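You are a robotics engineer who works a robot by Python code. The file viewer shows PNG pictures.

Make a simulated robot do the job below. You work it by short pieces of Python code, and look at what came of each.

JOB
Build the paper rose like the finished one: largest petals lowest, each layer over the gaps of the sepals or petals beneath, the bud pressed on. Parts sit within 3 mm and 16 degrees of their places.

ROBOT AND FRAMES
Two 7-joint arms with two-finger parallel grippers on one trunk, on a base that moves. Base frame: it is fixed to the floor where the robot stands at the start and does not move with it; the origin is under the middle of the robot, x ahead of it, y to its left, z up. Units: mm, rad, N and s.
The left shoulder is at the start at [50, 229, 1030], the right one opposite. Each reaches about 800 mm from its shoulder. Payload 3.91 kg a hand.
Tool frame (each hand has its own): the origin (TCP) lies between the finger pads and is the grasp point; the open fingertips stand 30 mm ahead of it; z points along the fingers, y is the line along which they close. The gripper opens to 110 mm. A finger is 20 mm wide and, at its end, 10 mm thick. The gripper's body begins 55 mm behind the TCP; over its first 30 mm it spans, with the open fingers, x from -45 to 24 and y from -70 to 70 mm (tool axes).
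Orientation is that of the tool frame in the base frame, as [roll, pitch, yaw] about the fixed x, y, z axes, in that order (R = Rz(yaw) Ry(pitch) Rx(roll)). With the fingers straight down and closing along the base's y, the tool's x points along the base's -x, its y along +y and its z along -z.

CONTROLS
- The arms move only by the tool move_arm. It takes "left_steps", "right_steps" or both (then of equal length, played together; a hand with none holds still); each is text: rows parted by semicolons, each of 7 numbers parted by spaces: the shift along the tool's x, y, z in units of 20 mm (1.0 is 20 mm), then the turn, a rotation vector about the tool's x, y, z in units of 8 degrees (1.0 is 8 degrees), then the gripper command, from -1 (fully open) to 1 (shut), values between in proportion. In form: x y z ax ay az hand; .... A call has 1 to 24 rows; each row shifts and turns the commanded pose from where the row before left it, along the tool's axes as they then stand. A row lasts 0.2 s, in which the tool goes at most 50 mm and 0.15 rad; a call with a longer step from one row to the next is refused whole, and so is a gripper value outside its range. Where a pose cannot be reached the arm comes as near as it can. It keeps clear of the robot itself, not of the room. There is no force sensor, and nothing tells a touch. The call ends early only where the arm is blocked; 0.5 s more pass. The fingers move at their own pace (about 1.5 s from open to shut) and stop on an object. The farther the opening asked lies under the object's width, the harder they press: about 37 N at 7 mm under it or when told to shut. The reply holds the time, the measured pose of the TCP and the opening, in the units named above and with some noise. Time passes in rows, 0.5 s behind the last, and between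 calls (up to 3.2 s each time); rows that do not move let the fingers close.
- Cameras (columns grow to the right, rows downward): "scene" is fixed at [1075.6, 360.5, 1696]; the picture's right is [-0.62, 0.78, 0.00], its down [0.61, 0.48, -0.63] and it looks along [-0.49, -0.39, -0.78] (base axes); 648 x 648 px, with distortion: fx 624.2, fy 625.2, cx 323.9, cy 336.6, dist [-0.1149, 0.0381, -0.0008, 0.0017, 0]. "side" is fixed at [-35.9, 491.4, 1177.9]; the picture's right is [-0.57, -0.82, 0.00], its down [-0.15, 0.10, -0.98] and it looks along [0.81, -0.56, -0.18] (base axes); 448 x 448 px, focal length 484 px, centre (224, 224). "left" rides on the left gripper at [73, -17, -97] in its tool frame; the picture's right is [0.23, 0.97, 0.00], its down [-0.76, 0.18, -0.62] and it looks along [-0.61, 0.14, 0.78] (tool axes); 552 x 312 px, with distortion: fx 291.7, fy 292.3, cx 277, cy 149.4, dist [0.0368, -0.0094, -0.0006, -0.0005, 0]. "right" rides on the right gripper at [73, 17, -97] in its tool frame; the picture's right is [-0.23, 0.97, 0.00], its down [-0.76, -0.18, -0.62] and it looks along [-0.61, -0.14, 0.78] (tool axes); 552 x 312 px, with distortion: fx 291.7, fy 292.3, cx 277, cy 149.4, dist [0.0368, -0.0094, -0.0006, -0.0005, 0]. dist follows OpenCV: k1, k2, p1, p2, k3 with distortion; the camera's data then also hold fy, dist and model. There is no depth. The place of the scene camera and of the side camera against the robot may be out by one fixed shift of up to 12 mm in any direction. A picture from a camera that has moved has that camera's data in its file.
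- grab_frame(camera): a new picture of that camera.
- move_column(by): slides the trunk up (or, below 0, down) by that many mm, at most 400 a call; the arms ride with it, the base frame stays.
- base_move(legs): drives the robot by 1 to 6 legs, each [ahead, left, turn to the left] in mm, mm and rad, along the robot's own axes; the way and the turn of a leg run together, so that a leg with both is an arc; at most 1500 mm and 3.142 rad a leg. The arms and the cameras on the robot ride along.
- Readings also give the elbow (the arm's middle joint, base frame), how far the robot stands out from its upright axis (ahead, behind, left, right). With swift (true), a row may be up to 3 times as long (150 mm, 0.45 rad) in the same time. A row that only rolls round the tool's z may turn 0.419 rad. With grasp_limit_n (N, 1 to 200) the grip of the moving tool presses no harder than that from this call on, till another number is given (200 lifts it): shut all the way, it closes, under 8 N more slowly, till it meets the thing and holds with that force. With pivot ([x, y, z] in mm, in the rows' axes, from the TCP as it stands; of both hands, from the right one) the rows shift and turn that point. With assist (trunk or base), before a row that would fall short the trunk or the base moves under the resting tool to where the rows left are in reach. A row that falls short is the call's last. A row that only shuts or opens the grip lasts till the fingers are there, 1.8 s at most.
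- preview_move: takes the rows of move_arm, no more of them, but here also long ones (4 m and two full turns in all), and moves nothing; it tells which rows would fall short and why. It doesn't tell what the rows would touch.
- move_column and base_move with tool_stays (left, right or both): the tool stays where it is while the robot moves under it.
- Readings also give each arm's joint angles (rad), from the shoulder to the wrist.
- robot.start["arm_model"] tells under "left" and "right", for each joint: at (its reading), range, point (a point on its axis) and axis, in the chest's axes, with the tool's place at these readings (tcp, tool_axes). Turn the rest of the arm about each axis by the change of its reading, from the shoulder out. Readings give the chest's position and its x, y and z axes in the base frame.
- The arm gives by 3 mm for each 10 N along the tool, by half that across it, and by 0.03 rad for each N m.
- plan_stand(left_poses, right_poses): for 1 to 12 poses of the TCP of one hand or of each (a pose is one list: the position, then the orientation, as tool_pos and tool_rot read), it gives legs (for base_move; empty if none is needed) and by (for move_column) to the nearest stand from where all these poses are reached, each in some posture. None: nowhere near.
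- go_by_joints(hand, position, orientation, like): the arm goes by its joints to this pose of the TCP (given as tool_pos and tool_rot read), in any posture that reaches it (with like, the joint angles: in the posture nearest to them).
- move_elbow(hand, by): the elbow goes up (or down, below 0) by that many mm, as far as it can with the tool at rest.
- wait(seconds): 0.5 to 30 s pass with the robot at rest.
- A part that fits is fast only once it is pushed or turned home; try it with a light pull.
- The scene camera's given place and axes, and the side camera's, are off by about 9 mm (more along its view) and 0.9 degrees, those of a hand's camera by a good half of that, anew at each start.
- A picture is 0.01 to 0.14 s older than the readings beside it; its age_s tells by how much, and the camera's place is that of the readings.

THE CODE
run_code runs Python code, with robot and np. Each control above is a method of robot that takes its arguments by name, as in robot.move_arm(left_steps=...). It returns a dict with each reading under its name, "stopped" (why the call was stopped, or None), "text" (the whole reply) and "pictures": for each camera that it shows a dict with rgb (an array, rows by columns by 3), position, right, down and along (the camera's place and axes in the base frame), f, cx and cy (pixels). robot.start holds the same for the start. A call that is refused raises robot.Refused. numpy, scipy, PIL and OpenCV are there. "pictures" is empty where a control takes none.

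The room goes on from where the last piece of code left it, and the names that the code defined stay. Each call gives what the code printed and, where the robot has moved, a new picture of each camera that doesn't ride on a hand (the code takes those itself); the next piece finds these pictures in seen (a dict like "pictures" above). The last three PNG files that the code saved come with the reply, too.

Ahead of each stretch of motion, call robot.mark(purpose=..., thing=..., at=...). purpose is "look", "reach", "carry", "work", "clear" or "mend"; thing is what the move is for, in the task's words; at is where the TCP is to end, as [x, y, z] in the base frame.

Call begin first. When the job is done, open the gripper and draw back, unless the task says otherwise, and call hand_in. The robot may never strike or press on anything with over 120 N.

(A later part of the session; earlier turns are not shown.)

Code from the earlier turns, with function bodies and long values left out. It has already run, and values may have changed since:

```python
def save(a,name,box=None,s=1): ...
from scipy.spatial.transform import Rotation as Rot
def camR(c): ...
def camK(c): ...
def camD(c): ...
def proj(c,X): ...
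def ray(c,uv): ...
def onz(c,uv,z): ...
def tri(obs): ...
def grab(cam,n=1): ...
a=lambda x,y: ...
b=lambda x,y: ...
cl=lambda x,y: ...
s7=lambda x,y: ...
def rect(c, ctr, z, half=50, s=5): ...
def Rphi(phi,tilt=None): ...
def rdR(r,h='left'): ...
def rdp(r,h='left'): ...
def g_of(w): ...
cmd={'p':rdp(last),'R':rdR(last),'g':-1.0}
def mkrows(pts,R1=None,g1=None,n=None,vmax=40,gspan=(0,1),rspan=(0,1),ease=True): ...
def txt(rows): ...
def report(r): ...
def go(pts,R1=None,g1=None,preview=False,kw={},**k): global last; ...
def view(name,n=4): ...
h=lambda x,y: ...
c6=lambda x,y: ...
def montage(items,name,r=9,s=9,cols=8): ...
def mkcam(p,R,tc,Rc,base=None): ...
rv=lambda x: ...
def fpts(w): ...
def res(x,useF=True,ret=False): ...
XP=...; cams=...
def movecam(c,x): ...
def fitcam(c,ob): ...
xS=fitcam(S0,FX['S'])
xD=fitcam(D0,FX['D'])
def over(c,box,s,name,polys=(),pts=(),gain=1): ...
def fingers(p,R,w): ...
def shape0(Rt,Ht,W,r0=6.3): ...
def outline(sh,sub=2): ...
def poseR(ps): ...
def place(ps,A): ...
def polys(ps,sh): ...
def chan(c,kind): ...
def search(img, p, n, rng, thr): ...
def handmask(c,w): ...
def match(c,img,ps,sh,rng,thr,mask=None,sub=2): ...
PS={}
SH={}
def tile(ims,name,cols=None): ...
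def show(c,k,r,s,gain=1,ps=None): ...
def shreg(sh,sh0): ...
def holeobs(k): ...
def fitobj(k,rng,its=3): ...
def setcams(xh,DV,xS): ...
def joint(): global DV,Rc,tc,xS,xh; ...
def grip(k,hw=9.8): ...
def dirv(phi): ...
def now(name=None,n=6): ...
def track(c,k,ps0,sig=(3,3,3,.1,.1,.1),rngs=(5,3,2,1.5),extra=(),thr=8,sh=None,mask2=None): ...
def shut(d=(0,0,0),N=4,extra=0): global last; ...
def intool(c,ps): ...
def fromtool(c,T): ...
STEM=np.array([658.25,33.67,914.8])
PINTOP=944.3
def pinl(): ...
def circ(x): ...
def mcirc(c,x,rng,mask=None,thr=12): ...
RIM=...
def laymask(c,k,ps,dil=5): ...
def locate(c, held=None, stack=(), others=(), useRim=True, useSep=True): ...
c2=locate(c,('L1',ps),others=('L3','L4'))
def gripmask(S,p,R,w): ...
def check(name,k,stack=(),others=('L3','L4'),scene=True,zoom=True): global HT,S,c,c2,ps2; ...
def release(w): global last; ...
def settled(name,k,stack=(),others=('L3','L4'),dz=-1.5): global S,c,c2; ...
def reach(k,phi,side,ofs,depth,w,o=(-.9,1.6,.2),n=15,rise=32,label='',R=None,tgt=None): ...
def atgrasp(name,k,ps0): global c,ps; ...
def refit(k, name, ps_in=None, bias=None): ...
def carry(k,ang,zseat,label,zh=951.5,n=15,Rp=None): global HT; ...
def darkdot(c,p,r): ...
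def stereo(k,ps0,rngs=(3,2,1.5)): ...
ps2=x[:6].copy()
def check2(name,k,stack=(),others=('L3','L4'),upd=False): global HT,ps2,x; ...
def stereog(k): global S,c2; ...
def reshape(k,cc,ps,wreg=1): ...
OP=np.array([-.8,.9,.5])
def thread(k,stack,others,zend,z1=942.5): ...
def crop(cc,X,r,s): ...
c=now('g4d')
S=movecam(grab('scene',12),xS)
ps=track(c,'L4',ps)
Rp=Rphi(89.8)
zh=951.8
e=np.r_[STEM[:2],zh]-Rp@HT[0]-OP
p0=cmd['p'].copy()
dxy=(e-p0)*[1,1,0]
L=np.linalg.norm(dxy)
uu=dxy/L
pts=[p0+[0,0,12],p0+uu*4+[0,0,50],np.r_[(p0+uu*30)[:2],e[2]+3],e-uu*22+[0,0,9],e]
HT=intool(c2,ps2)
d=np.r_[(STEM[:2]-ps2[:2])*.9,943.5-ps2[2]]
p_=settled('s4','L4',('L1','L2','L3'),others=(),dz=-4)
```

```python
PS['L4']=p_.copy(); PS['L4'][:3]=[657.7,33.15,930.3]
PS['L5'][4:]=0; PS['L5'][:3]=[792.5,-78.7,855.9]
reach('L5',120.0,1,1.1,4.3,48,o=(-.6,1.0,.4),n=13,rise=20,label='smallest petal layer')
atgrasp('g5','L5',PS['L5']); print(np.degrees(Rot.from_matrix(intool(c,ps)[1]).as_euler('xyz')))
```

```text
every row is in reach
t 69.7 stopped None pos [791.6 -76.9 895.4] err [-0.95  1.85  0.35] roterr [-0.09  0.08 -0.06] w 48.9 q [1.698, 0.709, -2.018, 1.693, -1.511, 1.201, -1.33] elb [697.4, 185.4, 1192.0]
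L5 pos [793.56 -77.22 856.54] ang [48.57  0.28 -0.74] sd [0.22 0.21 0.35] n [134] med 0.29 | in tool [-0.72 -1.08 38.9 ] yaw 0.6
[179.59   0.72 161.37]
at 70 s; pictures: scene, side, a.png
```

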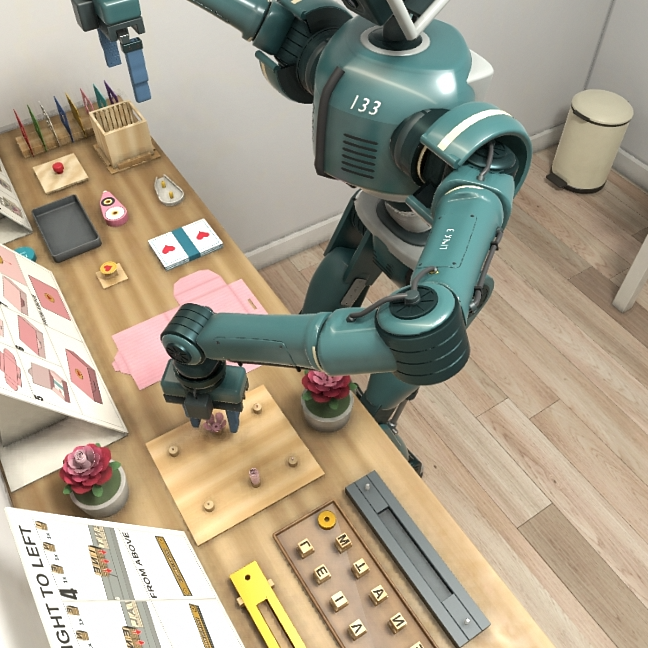

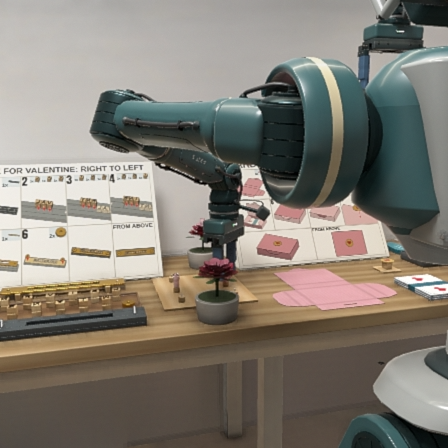

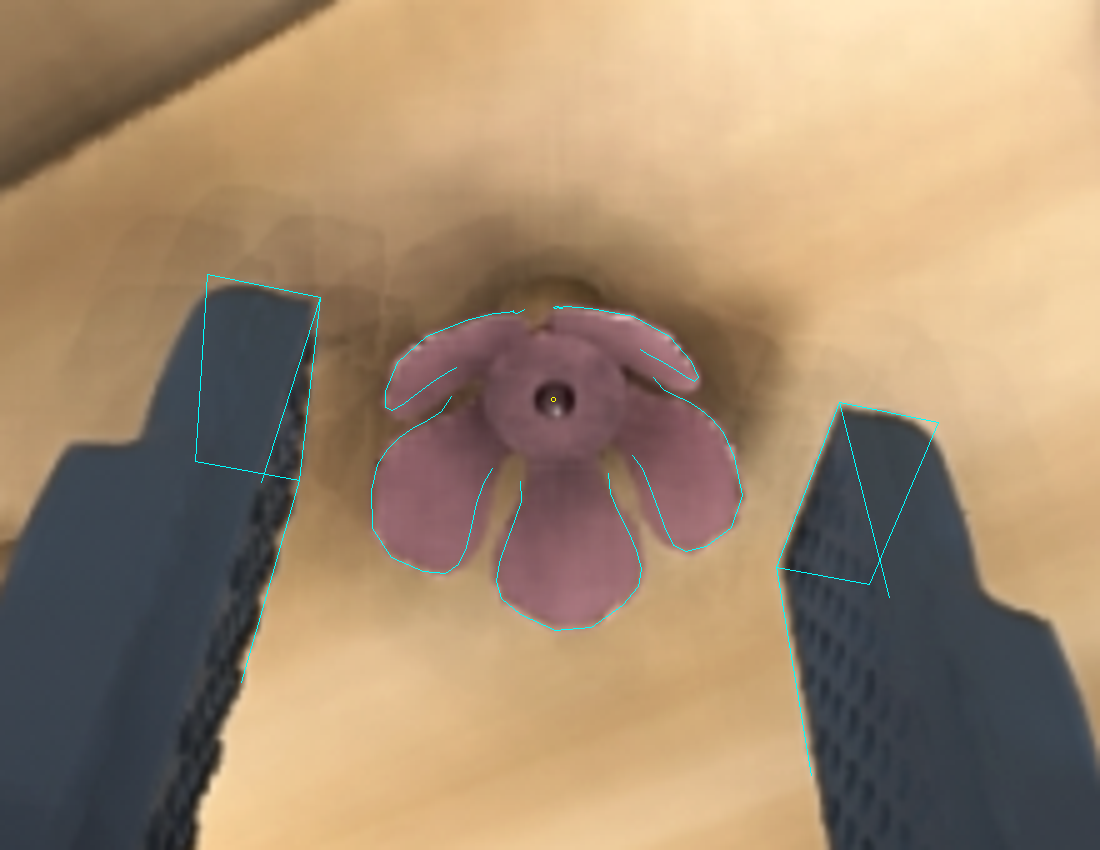

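```python
ps=reshape('L5',c,ps)
shut((-.5,0,0),4)
atgrasp('g5b','L5',ps); print(np.degrees(Rot.from_matrix(intool(c,ps)[1]).as_euler('xyz')))
```

```text
reshape L5 [793.77 -77.01 856.54] [48.56  0.29 -0.54] med 0.10
[[ 7.72  8.75  9.7  10.78 12.22 13.68 15.31 16.53 18.14]
 [ 4.01  4.51  5.56  6.69  7.59  7.67  6.82  4.89  1.66]
 [ 0.43  2.69  5.03  7.34  9.51 11.22 12.42 13.32 14.12]]
t 71.1 stopped None pos [792.7 -75.3 895.6] err [-0.28  3.2   0.55] roterr [-0.12  0.13 -0.06] w 34.2 q [1.698, 0.712, -2.018, 1.693, -1.511, 1.201, -1.333] elb [692.6, 188.6, 1196.0]
L5 pos [794.08 -75.96 856.07] ang [48.19  1.67 -0.57] sd [0.19 0.16 0.35] n [122] med 0.09 | in tool [-1.09 -0.9  39.49] yaw 0.2
[-179.34    1.69  161.8 ]
at 71 s; pictures: scene, side, a.png
```

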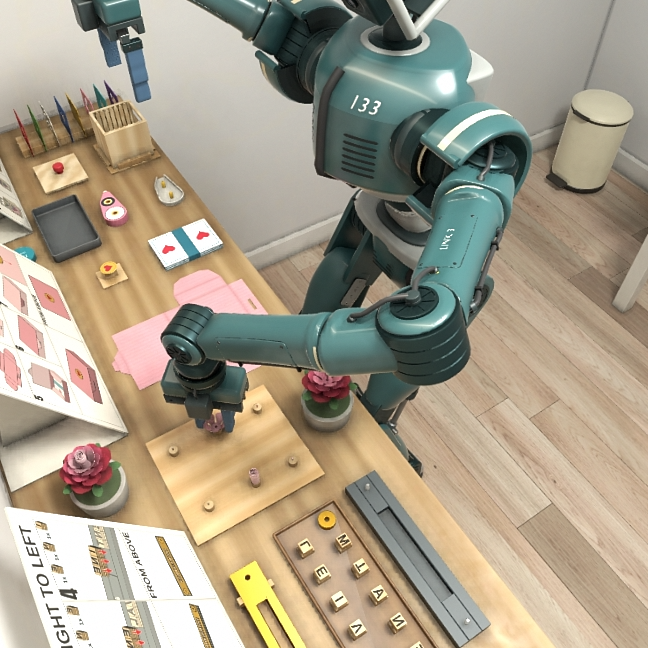

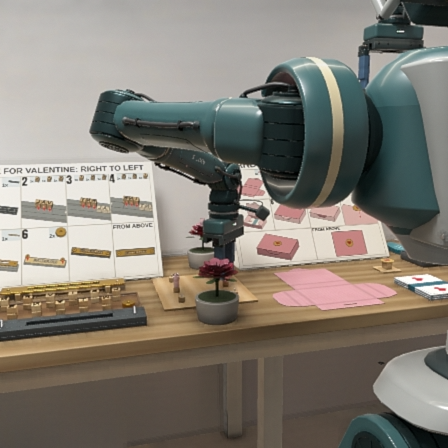

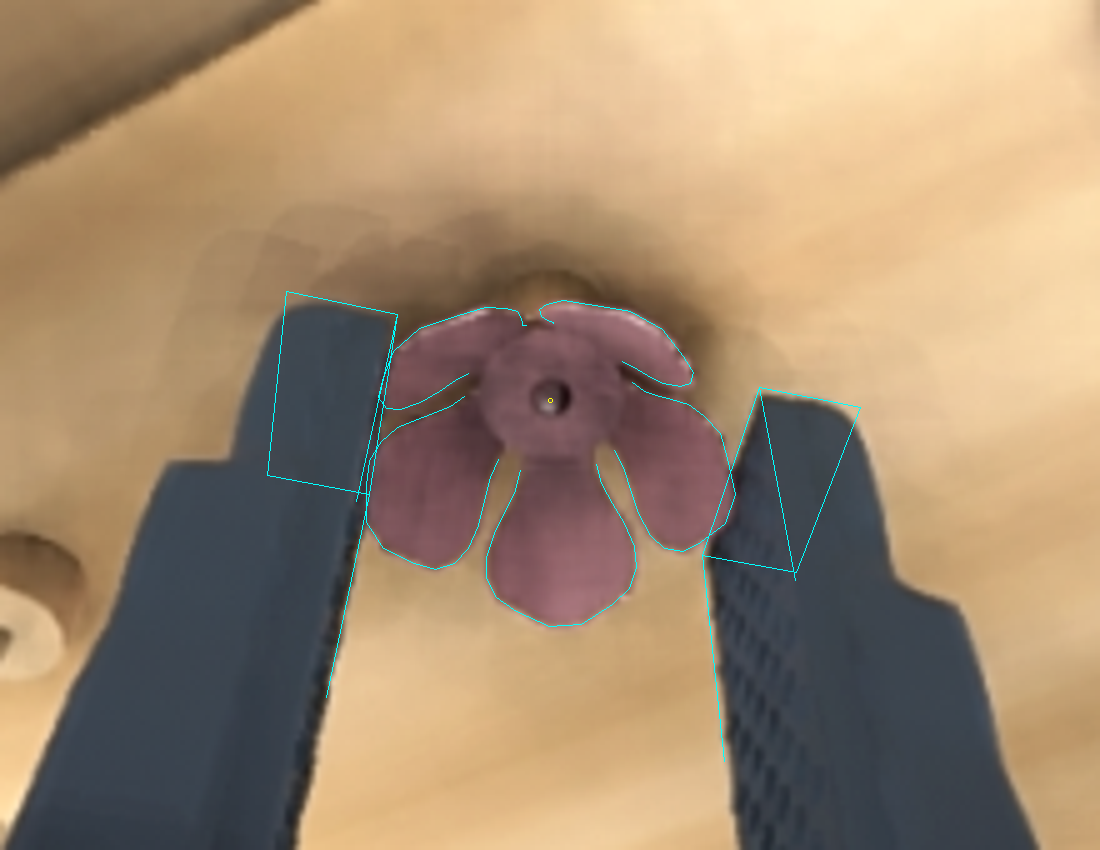

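```python
OP=np.array([-.4,1.1,.5])
carry('L5',89.2,938,'smallest petal layer',zh=952.3,n=13)
def check3(name,k,stack):
    global c,c2,ps2,S,hole
    c=now(name); ps=fromtool(c,HT)
    c2=locate(c,(k,ps),stack=stack); cams[name]=c2; ps2=fromtool(c2,HT); print('rigid',ps2[:3],'tool-cmd',c2['p']-cmd['p'])
    S=movecam(grab('scene',10),xS); D=movecam(grab('side',8),xD)
    pa=darkdot(c2,proj(c2,ps2[:3])[0],7); pb=darkdot(S,proj(S,ps2[:3])[0],3); hole,e_=tri([(c2,pa),(S,pb)]); print('dots',hole,e_,'minus stem',hole[:2]-STEM[:2])
    q=proj(c2,ps2[:3])[0].round().astype(int); tip=[np.r_[STEM[:2],PINTOP]]
    tile([over(c2,(q[0]-80,max(0,q[1]-95),q[0]+80,max(0,q[1]-95)+160),5,None,polys(ps2,SH[k])+[circ(RIM)],[ps2[:3]],1.1),over(c2,(q[0]-20,q[1]-25,q[0]+20,q[1]+25),16,None,[],tip,1.4)],'a.png')
    tile([over(S,(305,350,350,400),15,None,[],[hole]),over(D,(192,240,242,290),15,None)],'b.png')
check3('h5','L5',('L1','L2','L3'))
```

```text
every row is in reach
t 74.2 stopped None pos [655.9  34.6 991.7] err [-1.67  1.11  0.41] roterr [0.21 0.11 0.12] w 34.2 q [1.979, 1.257, -1.96, 2.386, -1.482, 1.485, -1.717] elb [597.8, 326.8, 1207.4]
locate [-0.14 -0.78  0.17] [-0.01  0.26 -0.02] {'L3': 20, 'L2': 30, 'L1': 26, 'sep': 51, 'rim': 33} med 0.14
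rigid [657.54  33.67 952.08] tool-cmd [-0.89  1.05  0.29]
dots [656.76  33.77 953.33] [array([ 0., -0.]), array([-0., -0.])] minus stem [-1.49  0.1 ]
at 74 s; pictures: scene, side, a.png, b.png
```

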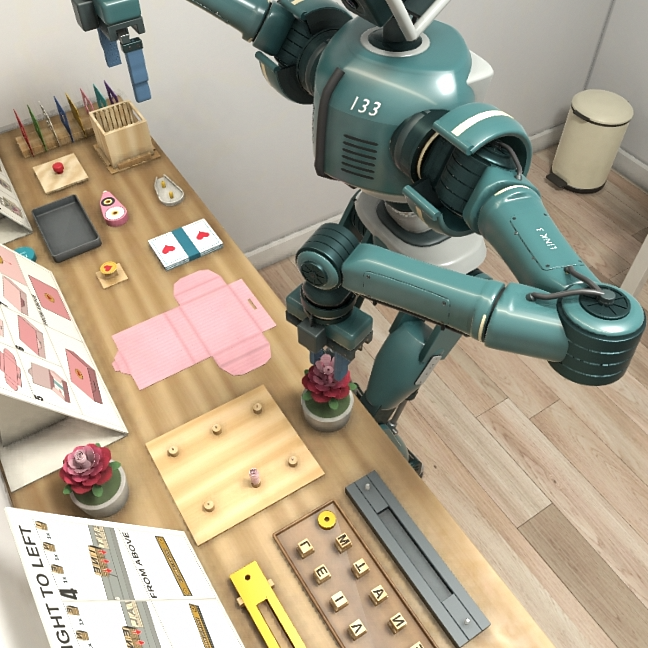

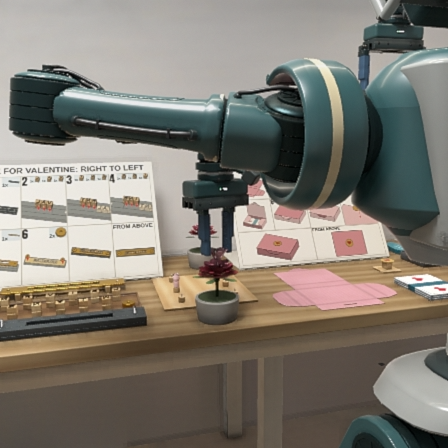

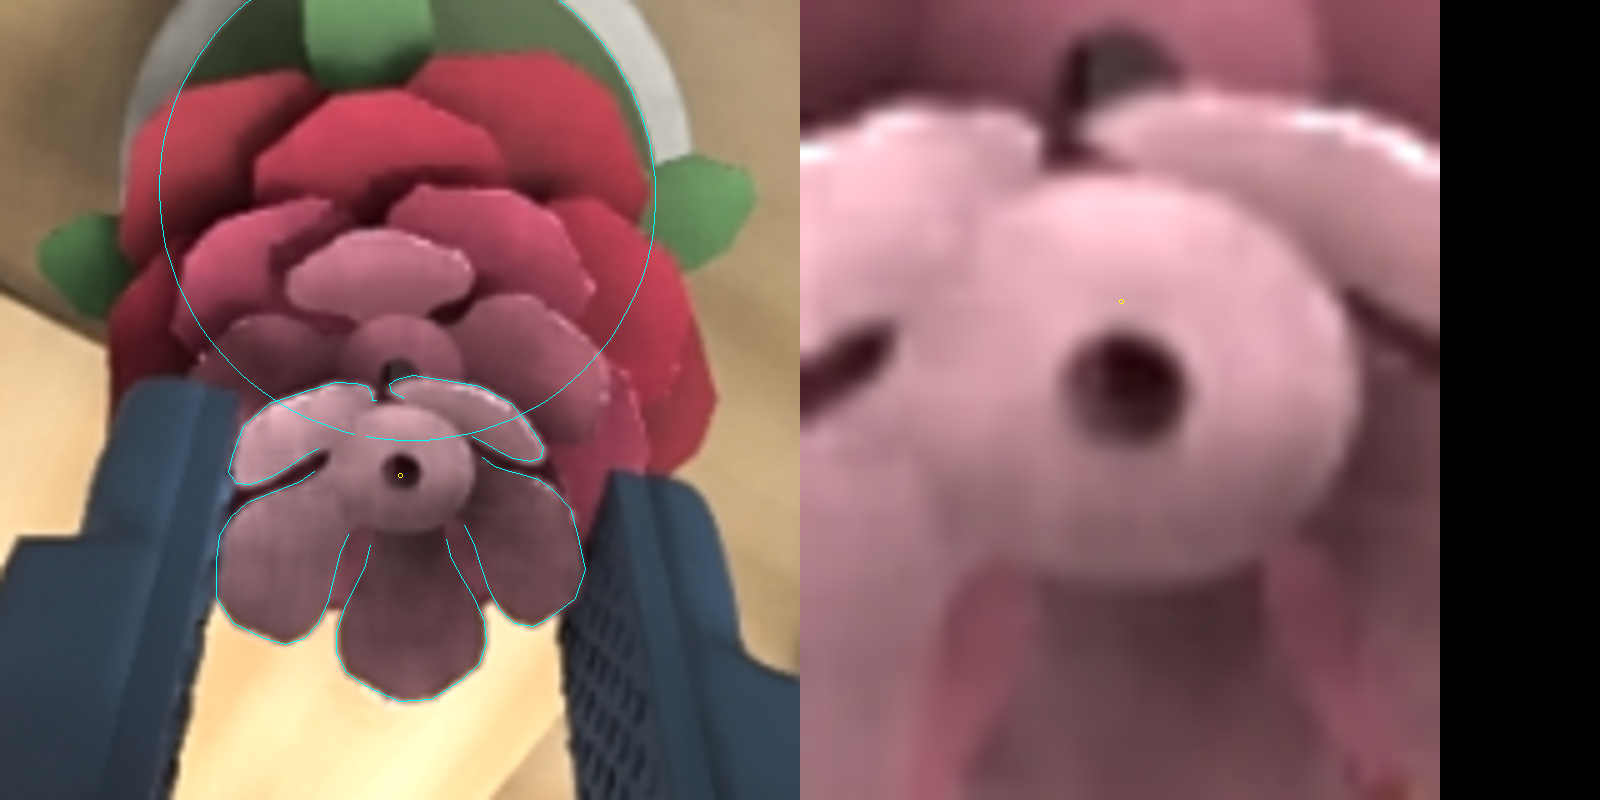

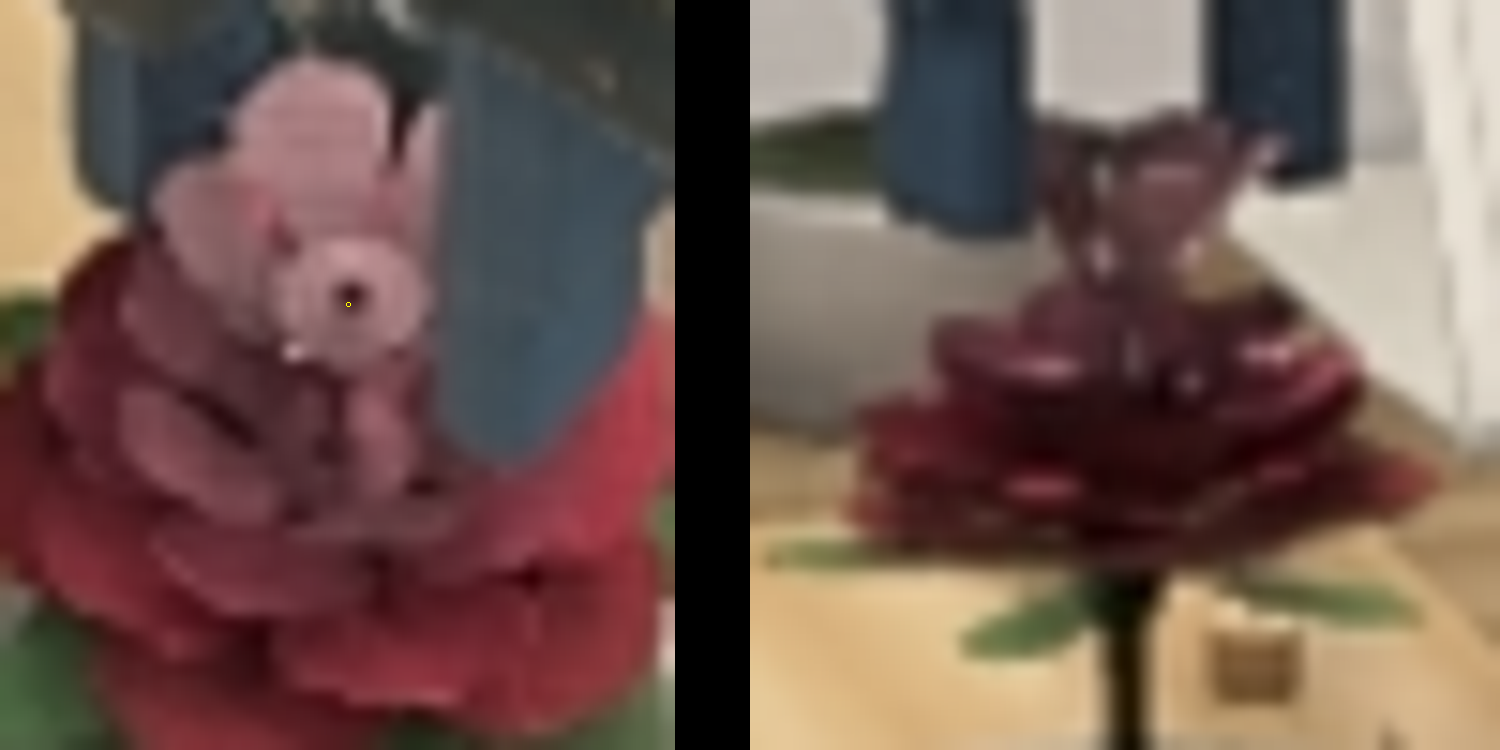

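```python
ps2[:3]=[656.95,33.75,953.05]; HT=intool(c2,ps2)
d=np.r_[(STEM[:2]-ps2[:2]),946.0-ps2[2]]
go([cmd['p']+d*[1,1,.35],cmd['p']+d],n=3)
check3('t5','L5',('L1','L2','L3'))
```

```text
t 75.1 stopped None pos [658.7  34.9 983.9] err [-0.17  1.49 -0.34] roterr [0.21 0.11 0.23] w 34.2 q [1.96, 1.255, -1.97, 2.379, -1.506, 1.47, -1.721] elb [599.4, 329.4, 1201.8]
locate [ 0.08 -0.42 -0.1 ] [-0.01  0.25  0.01] {'L3': 22, 'L2': 30, 'L1': 26, 'sep': 50, 'rim': 28} med 0.13
rigid [659.17  34.16 945.66] tool-cmd [ 0.03  1.54 -0.05]
dots [658.88  34.08 946.36] [array([-0.1,  0. ]), array([0., 0.])] minus stem [0.63 0.41]
at 75 s; pictures: scene, side, a.png, b.png
```

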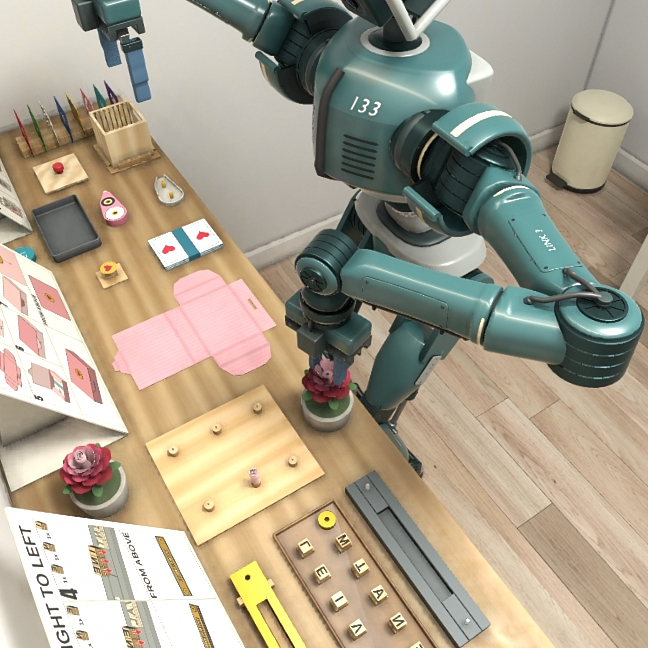

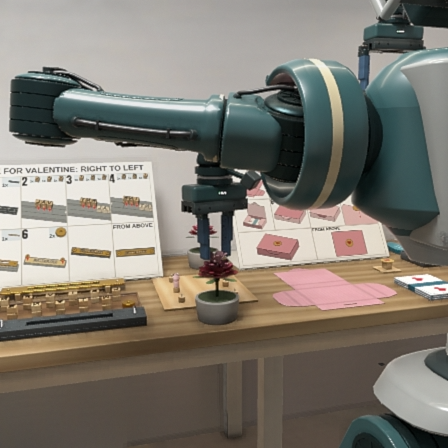

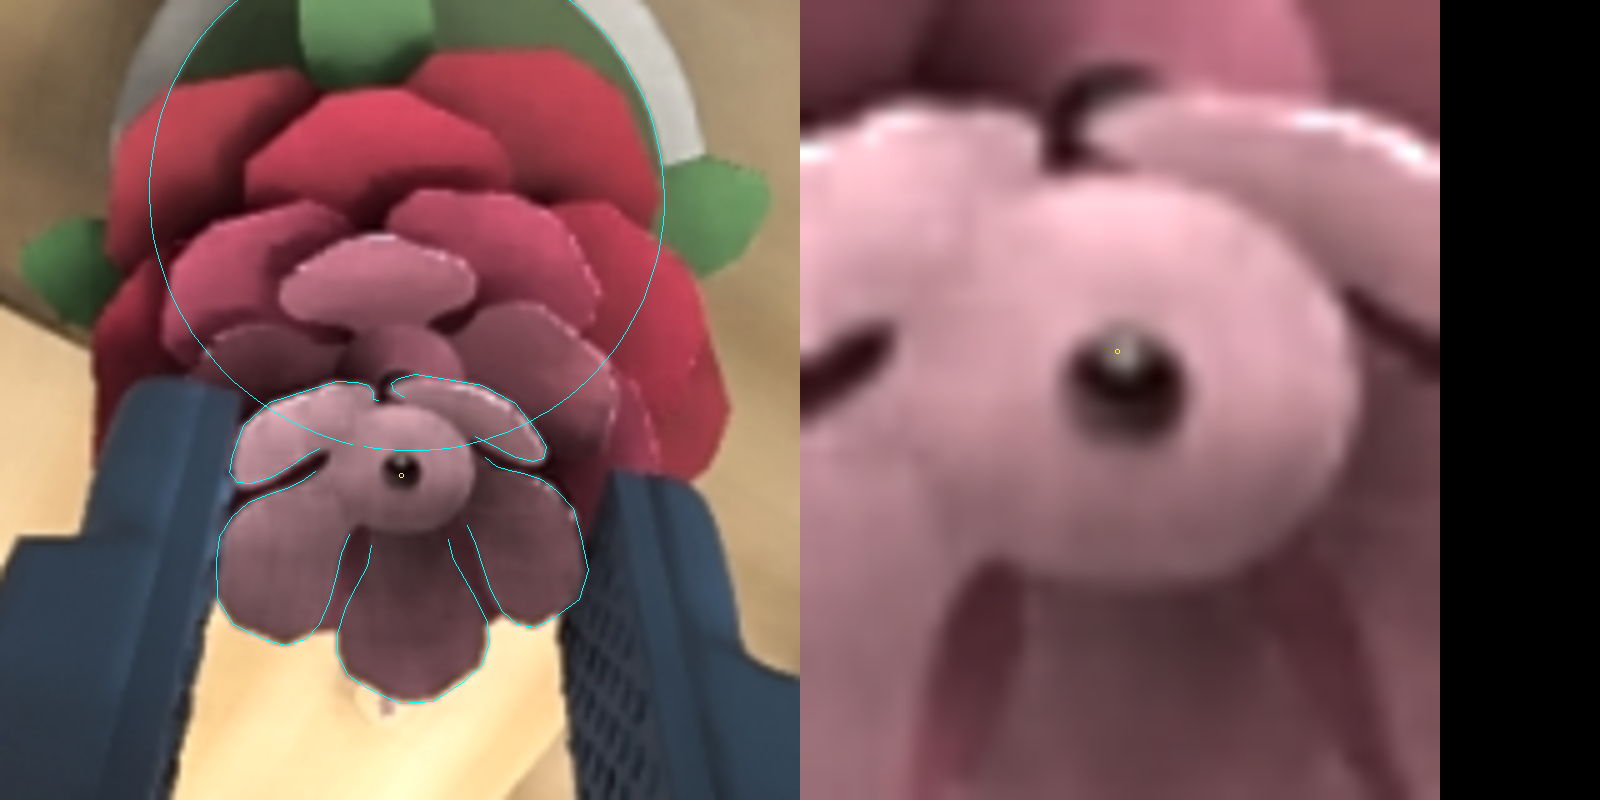

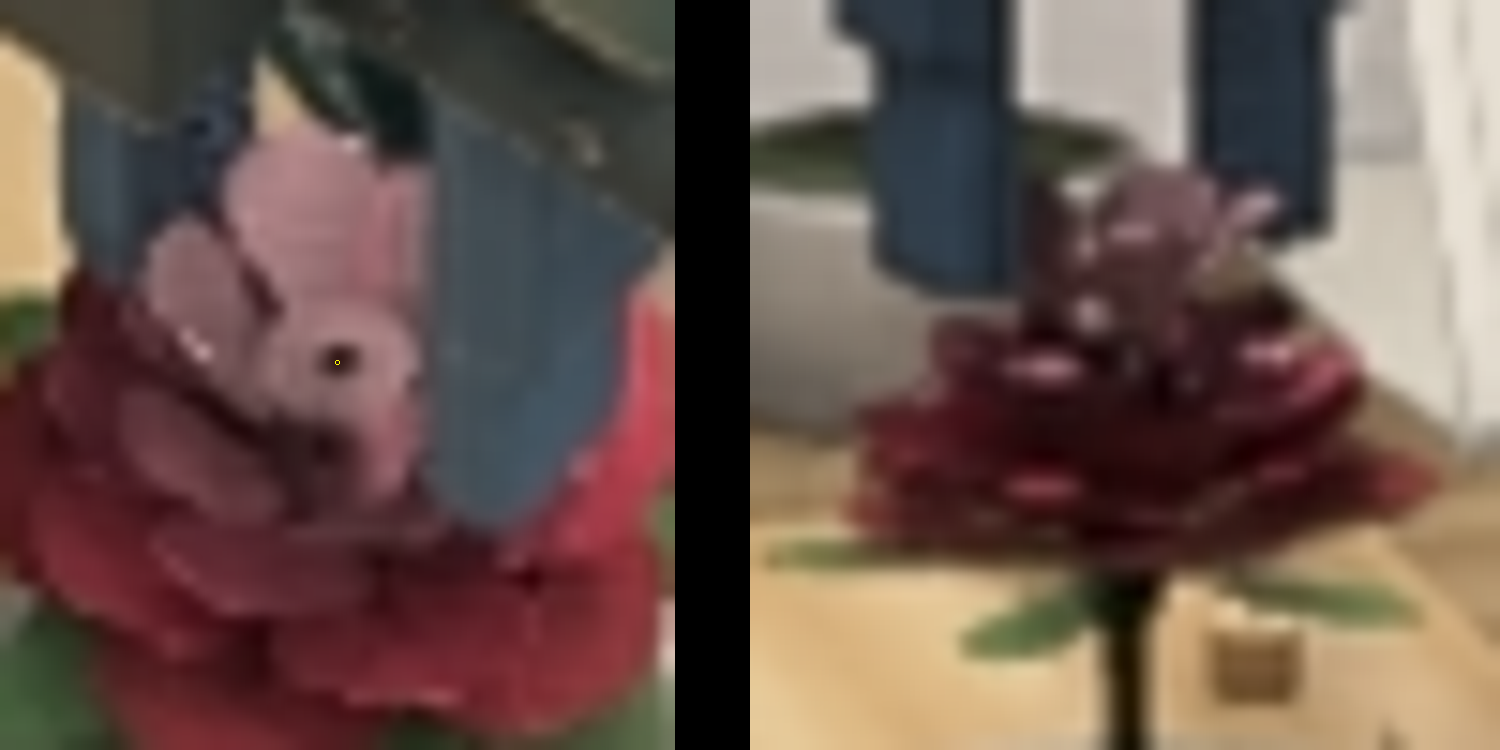

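```python
d=np.array([-.5,-.3,-6.6])
go([cmd['p']+d*[1,1,.3],cmd['p']+d],n=3)
check3('u5','L5',('L1','L2','L3'))
```

```text
t 76.1 stopped None pos [658.2  34.3 978. ] err [-0.17  1.19  0.36] roterr [0.21 0.23 0.12] w 34.2 q [1.991, 1.246, -2.028, 2.381, -1.517, 1.442, -1.716] elb [603.1, 327.6, 1208.9]
locate [-0.21 -0.73 -0.25] [-0.04  0.21  0.01] {'L3': 22, 'L2': 35, 'L1': 26, 'sep': 58, 'rim': 31} med 0.14
rigid [658.27  33.41 939.26] tool-cmd [-0.36  1.1   0.15]
dots [661.86  34.   933.19] [array([ 0.9, -0.3]), array([-0.3, -0.1])] minus stem [3.61 0.33]
at 76 s; pictures: scene, side, a.png, b.png
```

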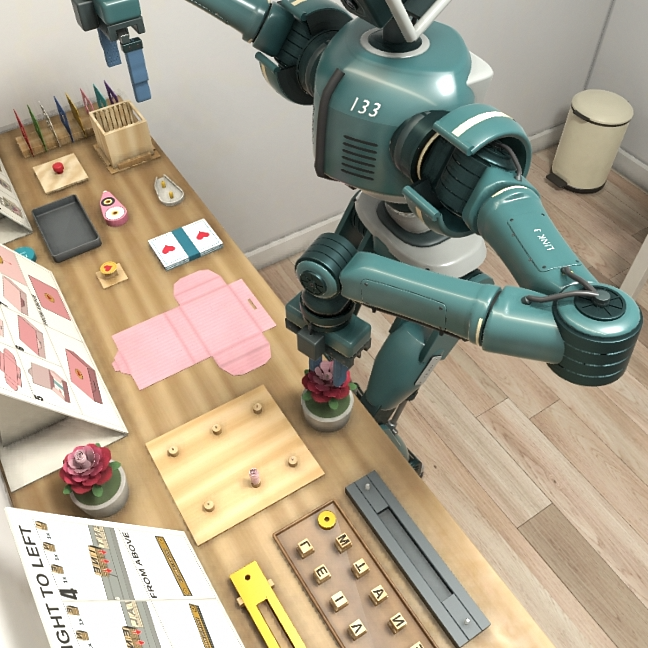

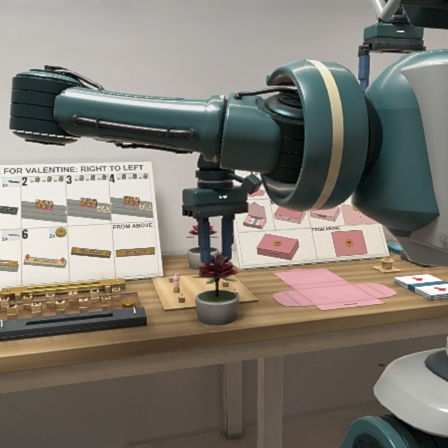

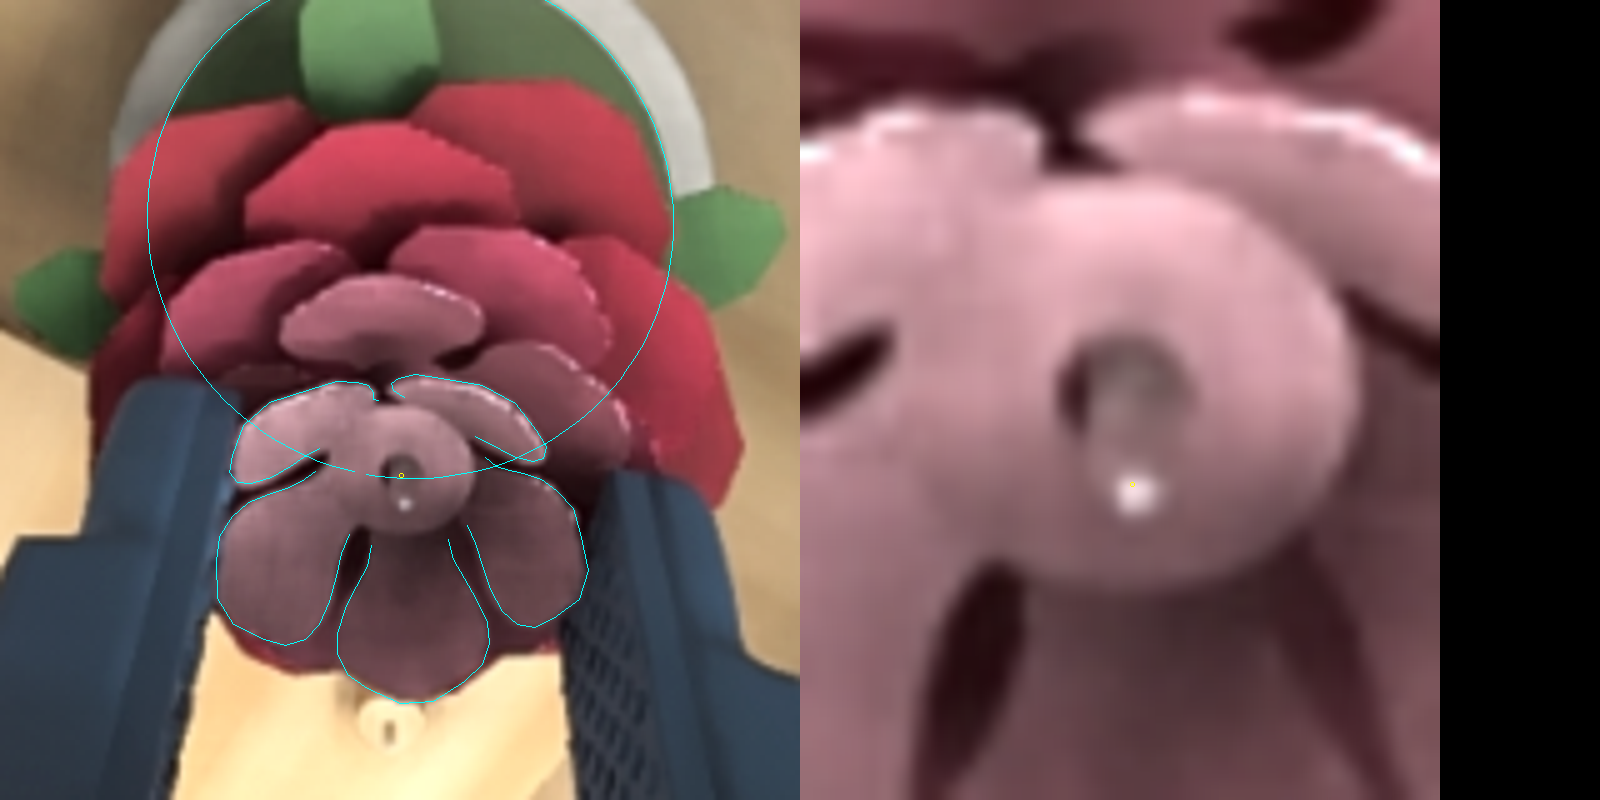

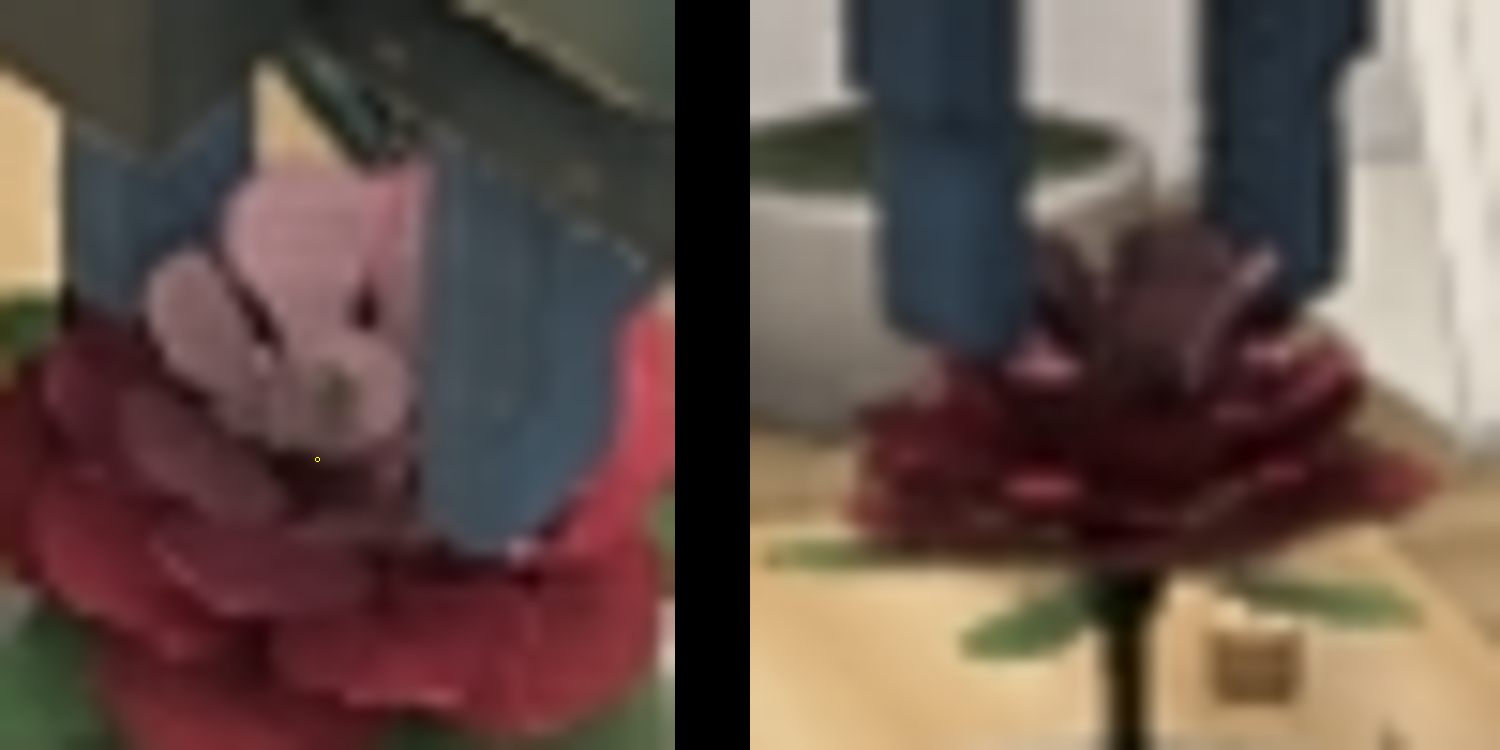

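```python
robot.mark(purpose='clear',thing='smallest petal layer',at=[658,34,1000])
release(43)
HT0=HT
c=now('s5'); p_=fromtool(c,HT); p_[2]-=5; c2=locate(c,('L5',p_),stack=('L1','L2','L3')); p_=fromtool(c2,HT); p_[2]-=5; cams['s5']=c2
S=movecam(grab('scene',10),xS); D=movecam(grab('side',12),xD)
q=proj(c2,p_[:3])[0].round().astype(int); print(p_[:3])
tile([over(c2,(q[0]-80,max(0,q[1]-95),q[0]+80,max(0,q[1]-95)+160),5,None,polys(p_,SH['L5']),[p_[:3]],1.1),over(c2,(q[0]-20,q[1]-25,q[0]+20,q[1]+25),16,None,[],[p_[:3],np.r_[STEM[:2],PINTOP]],1.4)],'a.png')
tile([over(S,(305,350,350,400),15,None),over(D,(192,240,242,290),15,None)],'b.png')
X=XP['bud']-[0,0,15]
tile([crop(S,X,20,13),crop(D,X,20,13),crop(cams['v2'],X,26,10),crop(cams['v3'],X,32,8),crop(cams['h1'],X,26,10),crop(cams['g4'],X+[0,0,-8],32,8)],'c.png',3)
```

```text
t 76.7 stopped None pos [658.1  34.3 978. ] err [-0.27  1.19  0.36] roterr [0.21 0.23 0.12] w 43.0 q [1.991, 1.244, -2.026, 2.381, -1.517, 1.442, -1.716] elb [603.1, 327.6, 1208.9]
locate [-0.31 -0.77 -0.25] [-0.04  0.18  0.02] {'L3': 36, 'L2': 30, 'L1': 24, 'sep': 57, 'rim': 31} med 0.13
[658.13  33.33 934.27]
at 77 s; pictures: scene, side, a.png, b.png, c.png
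```

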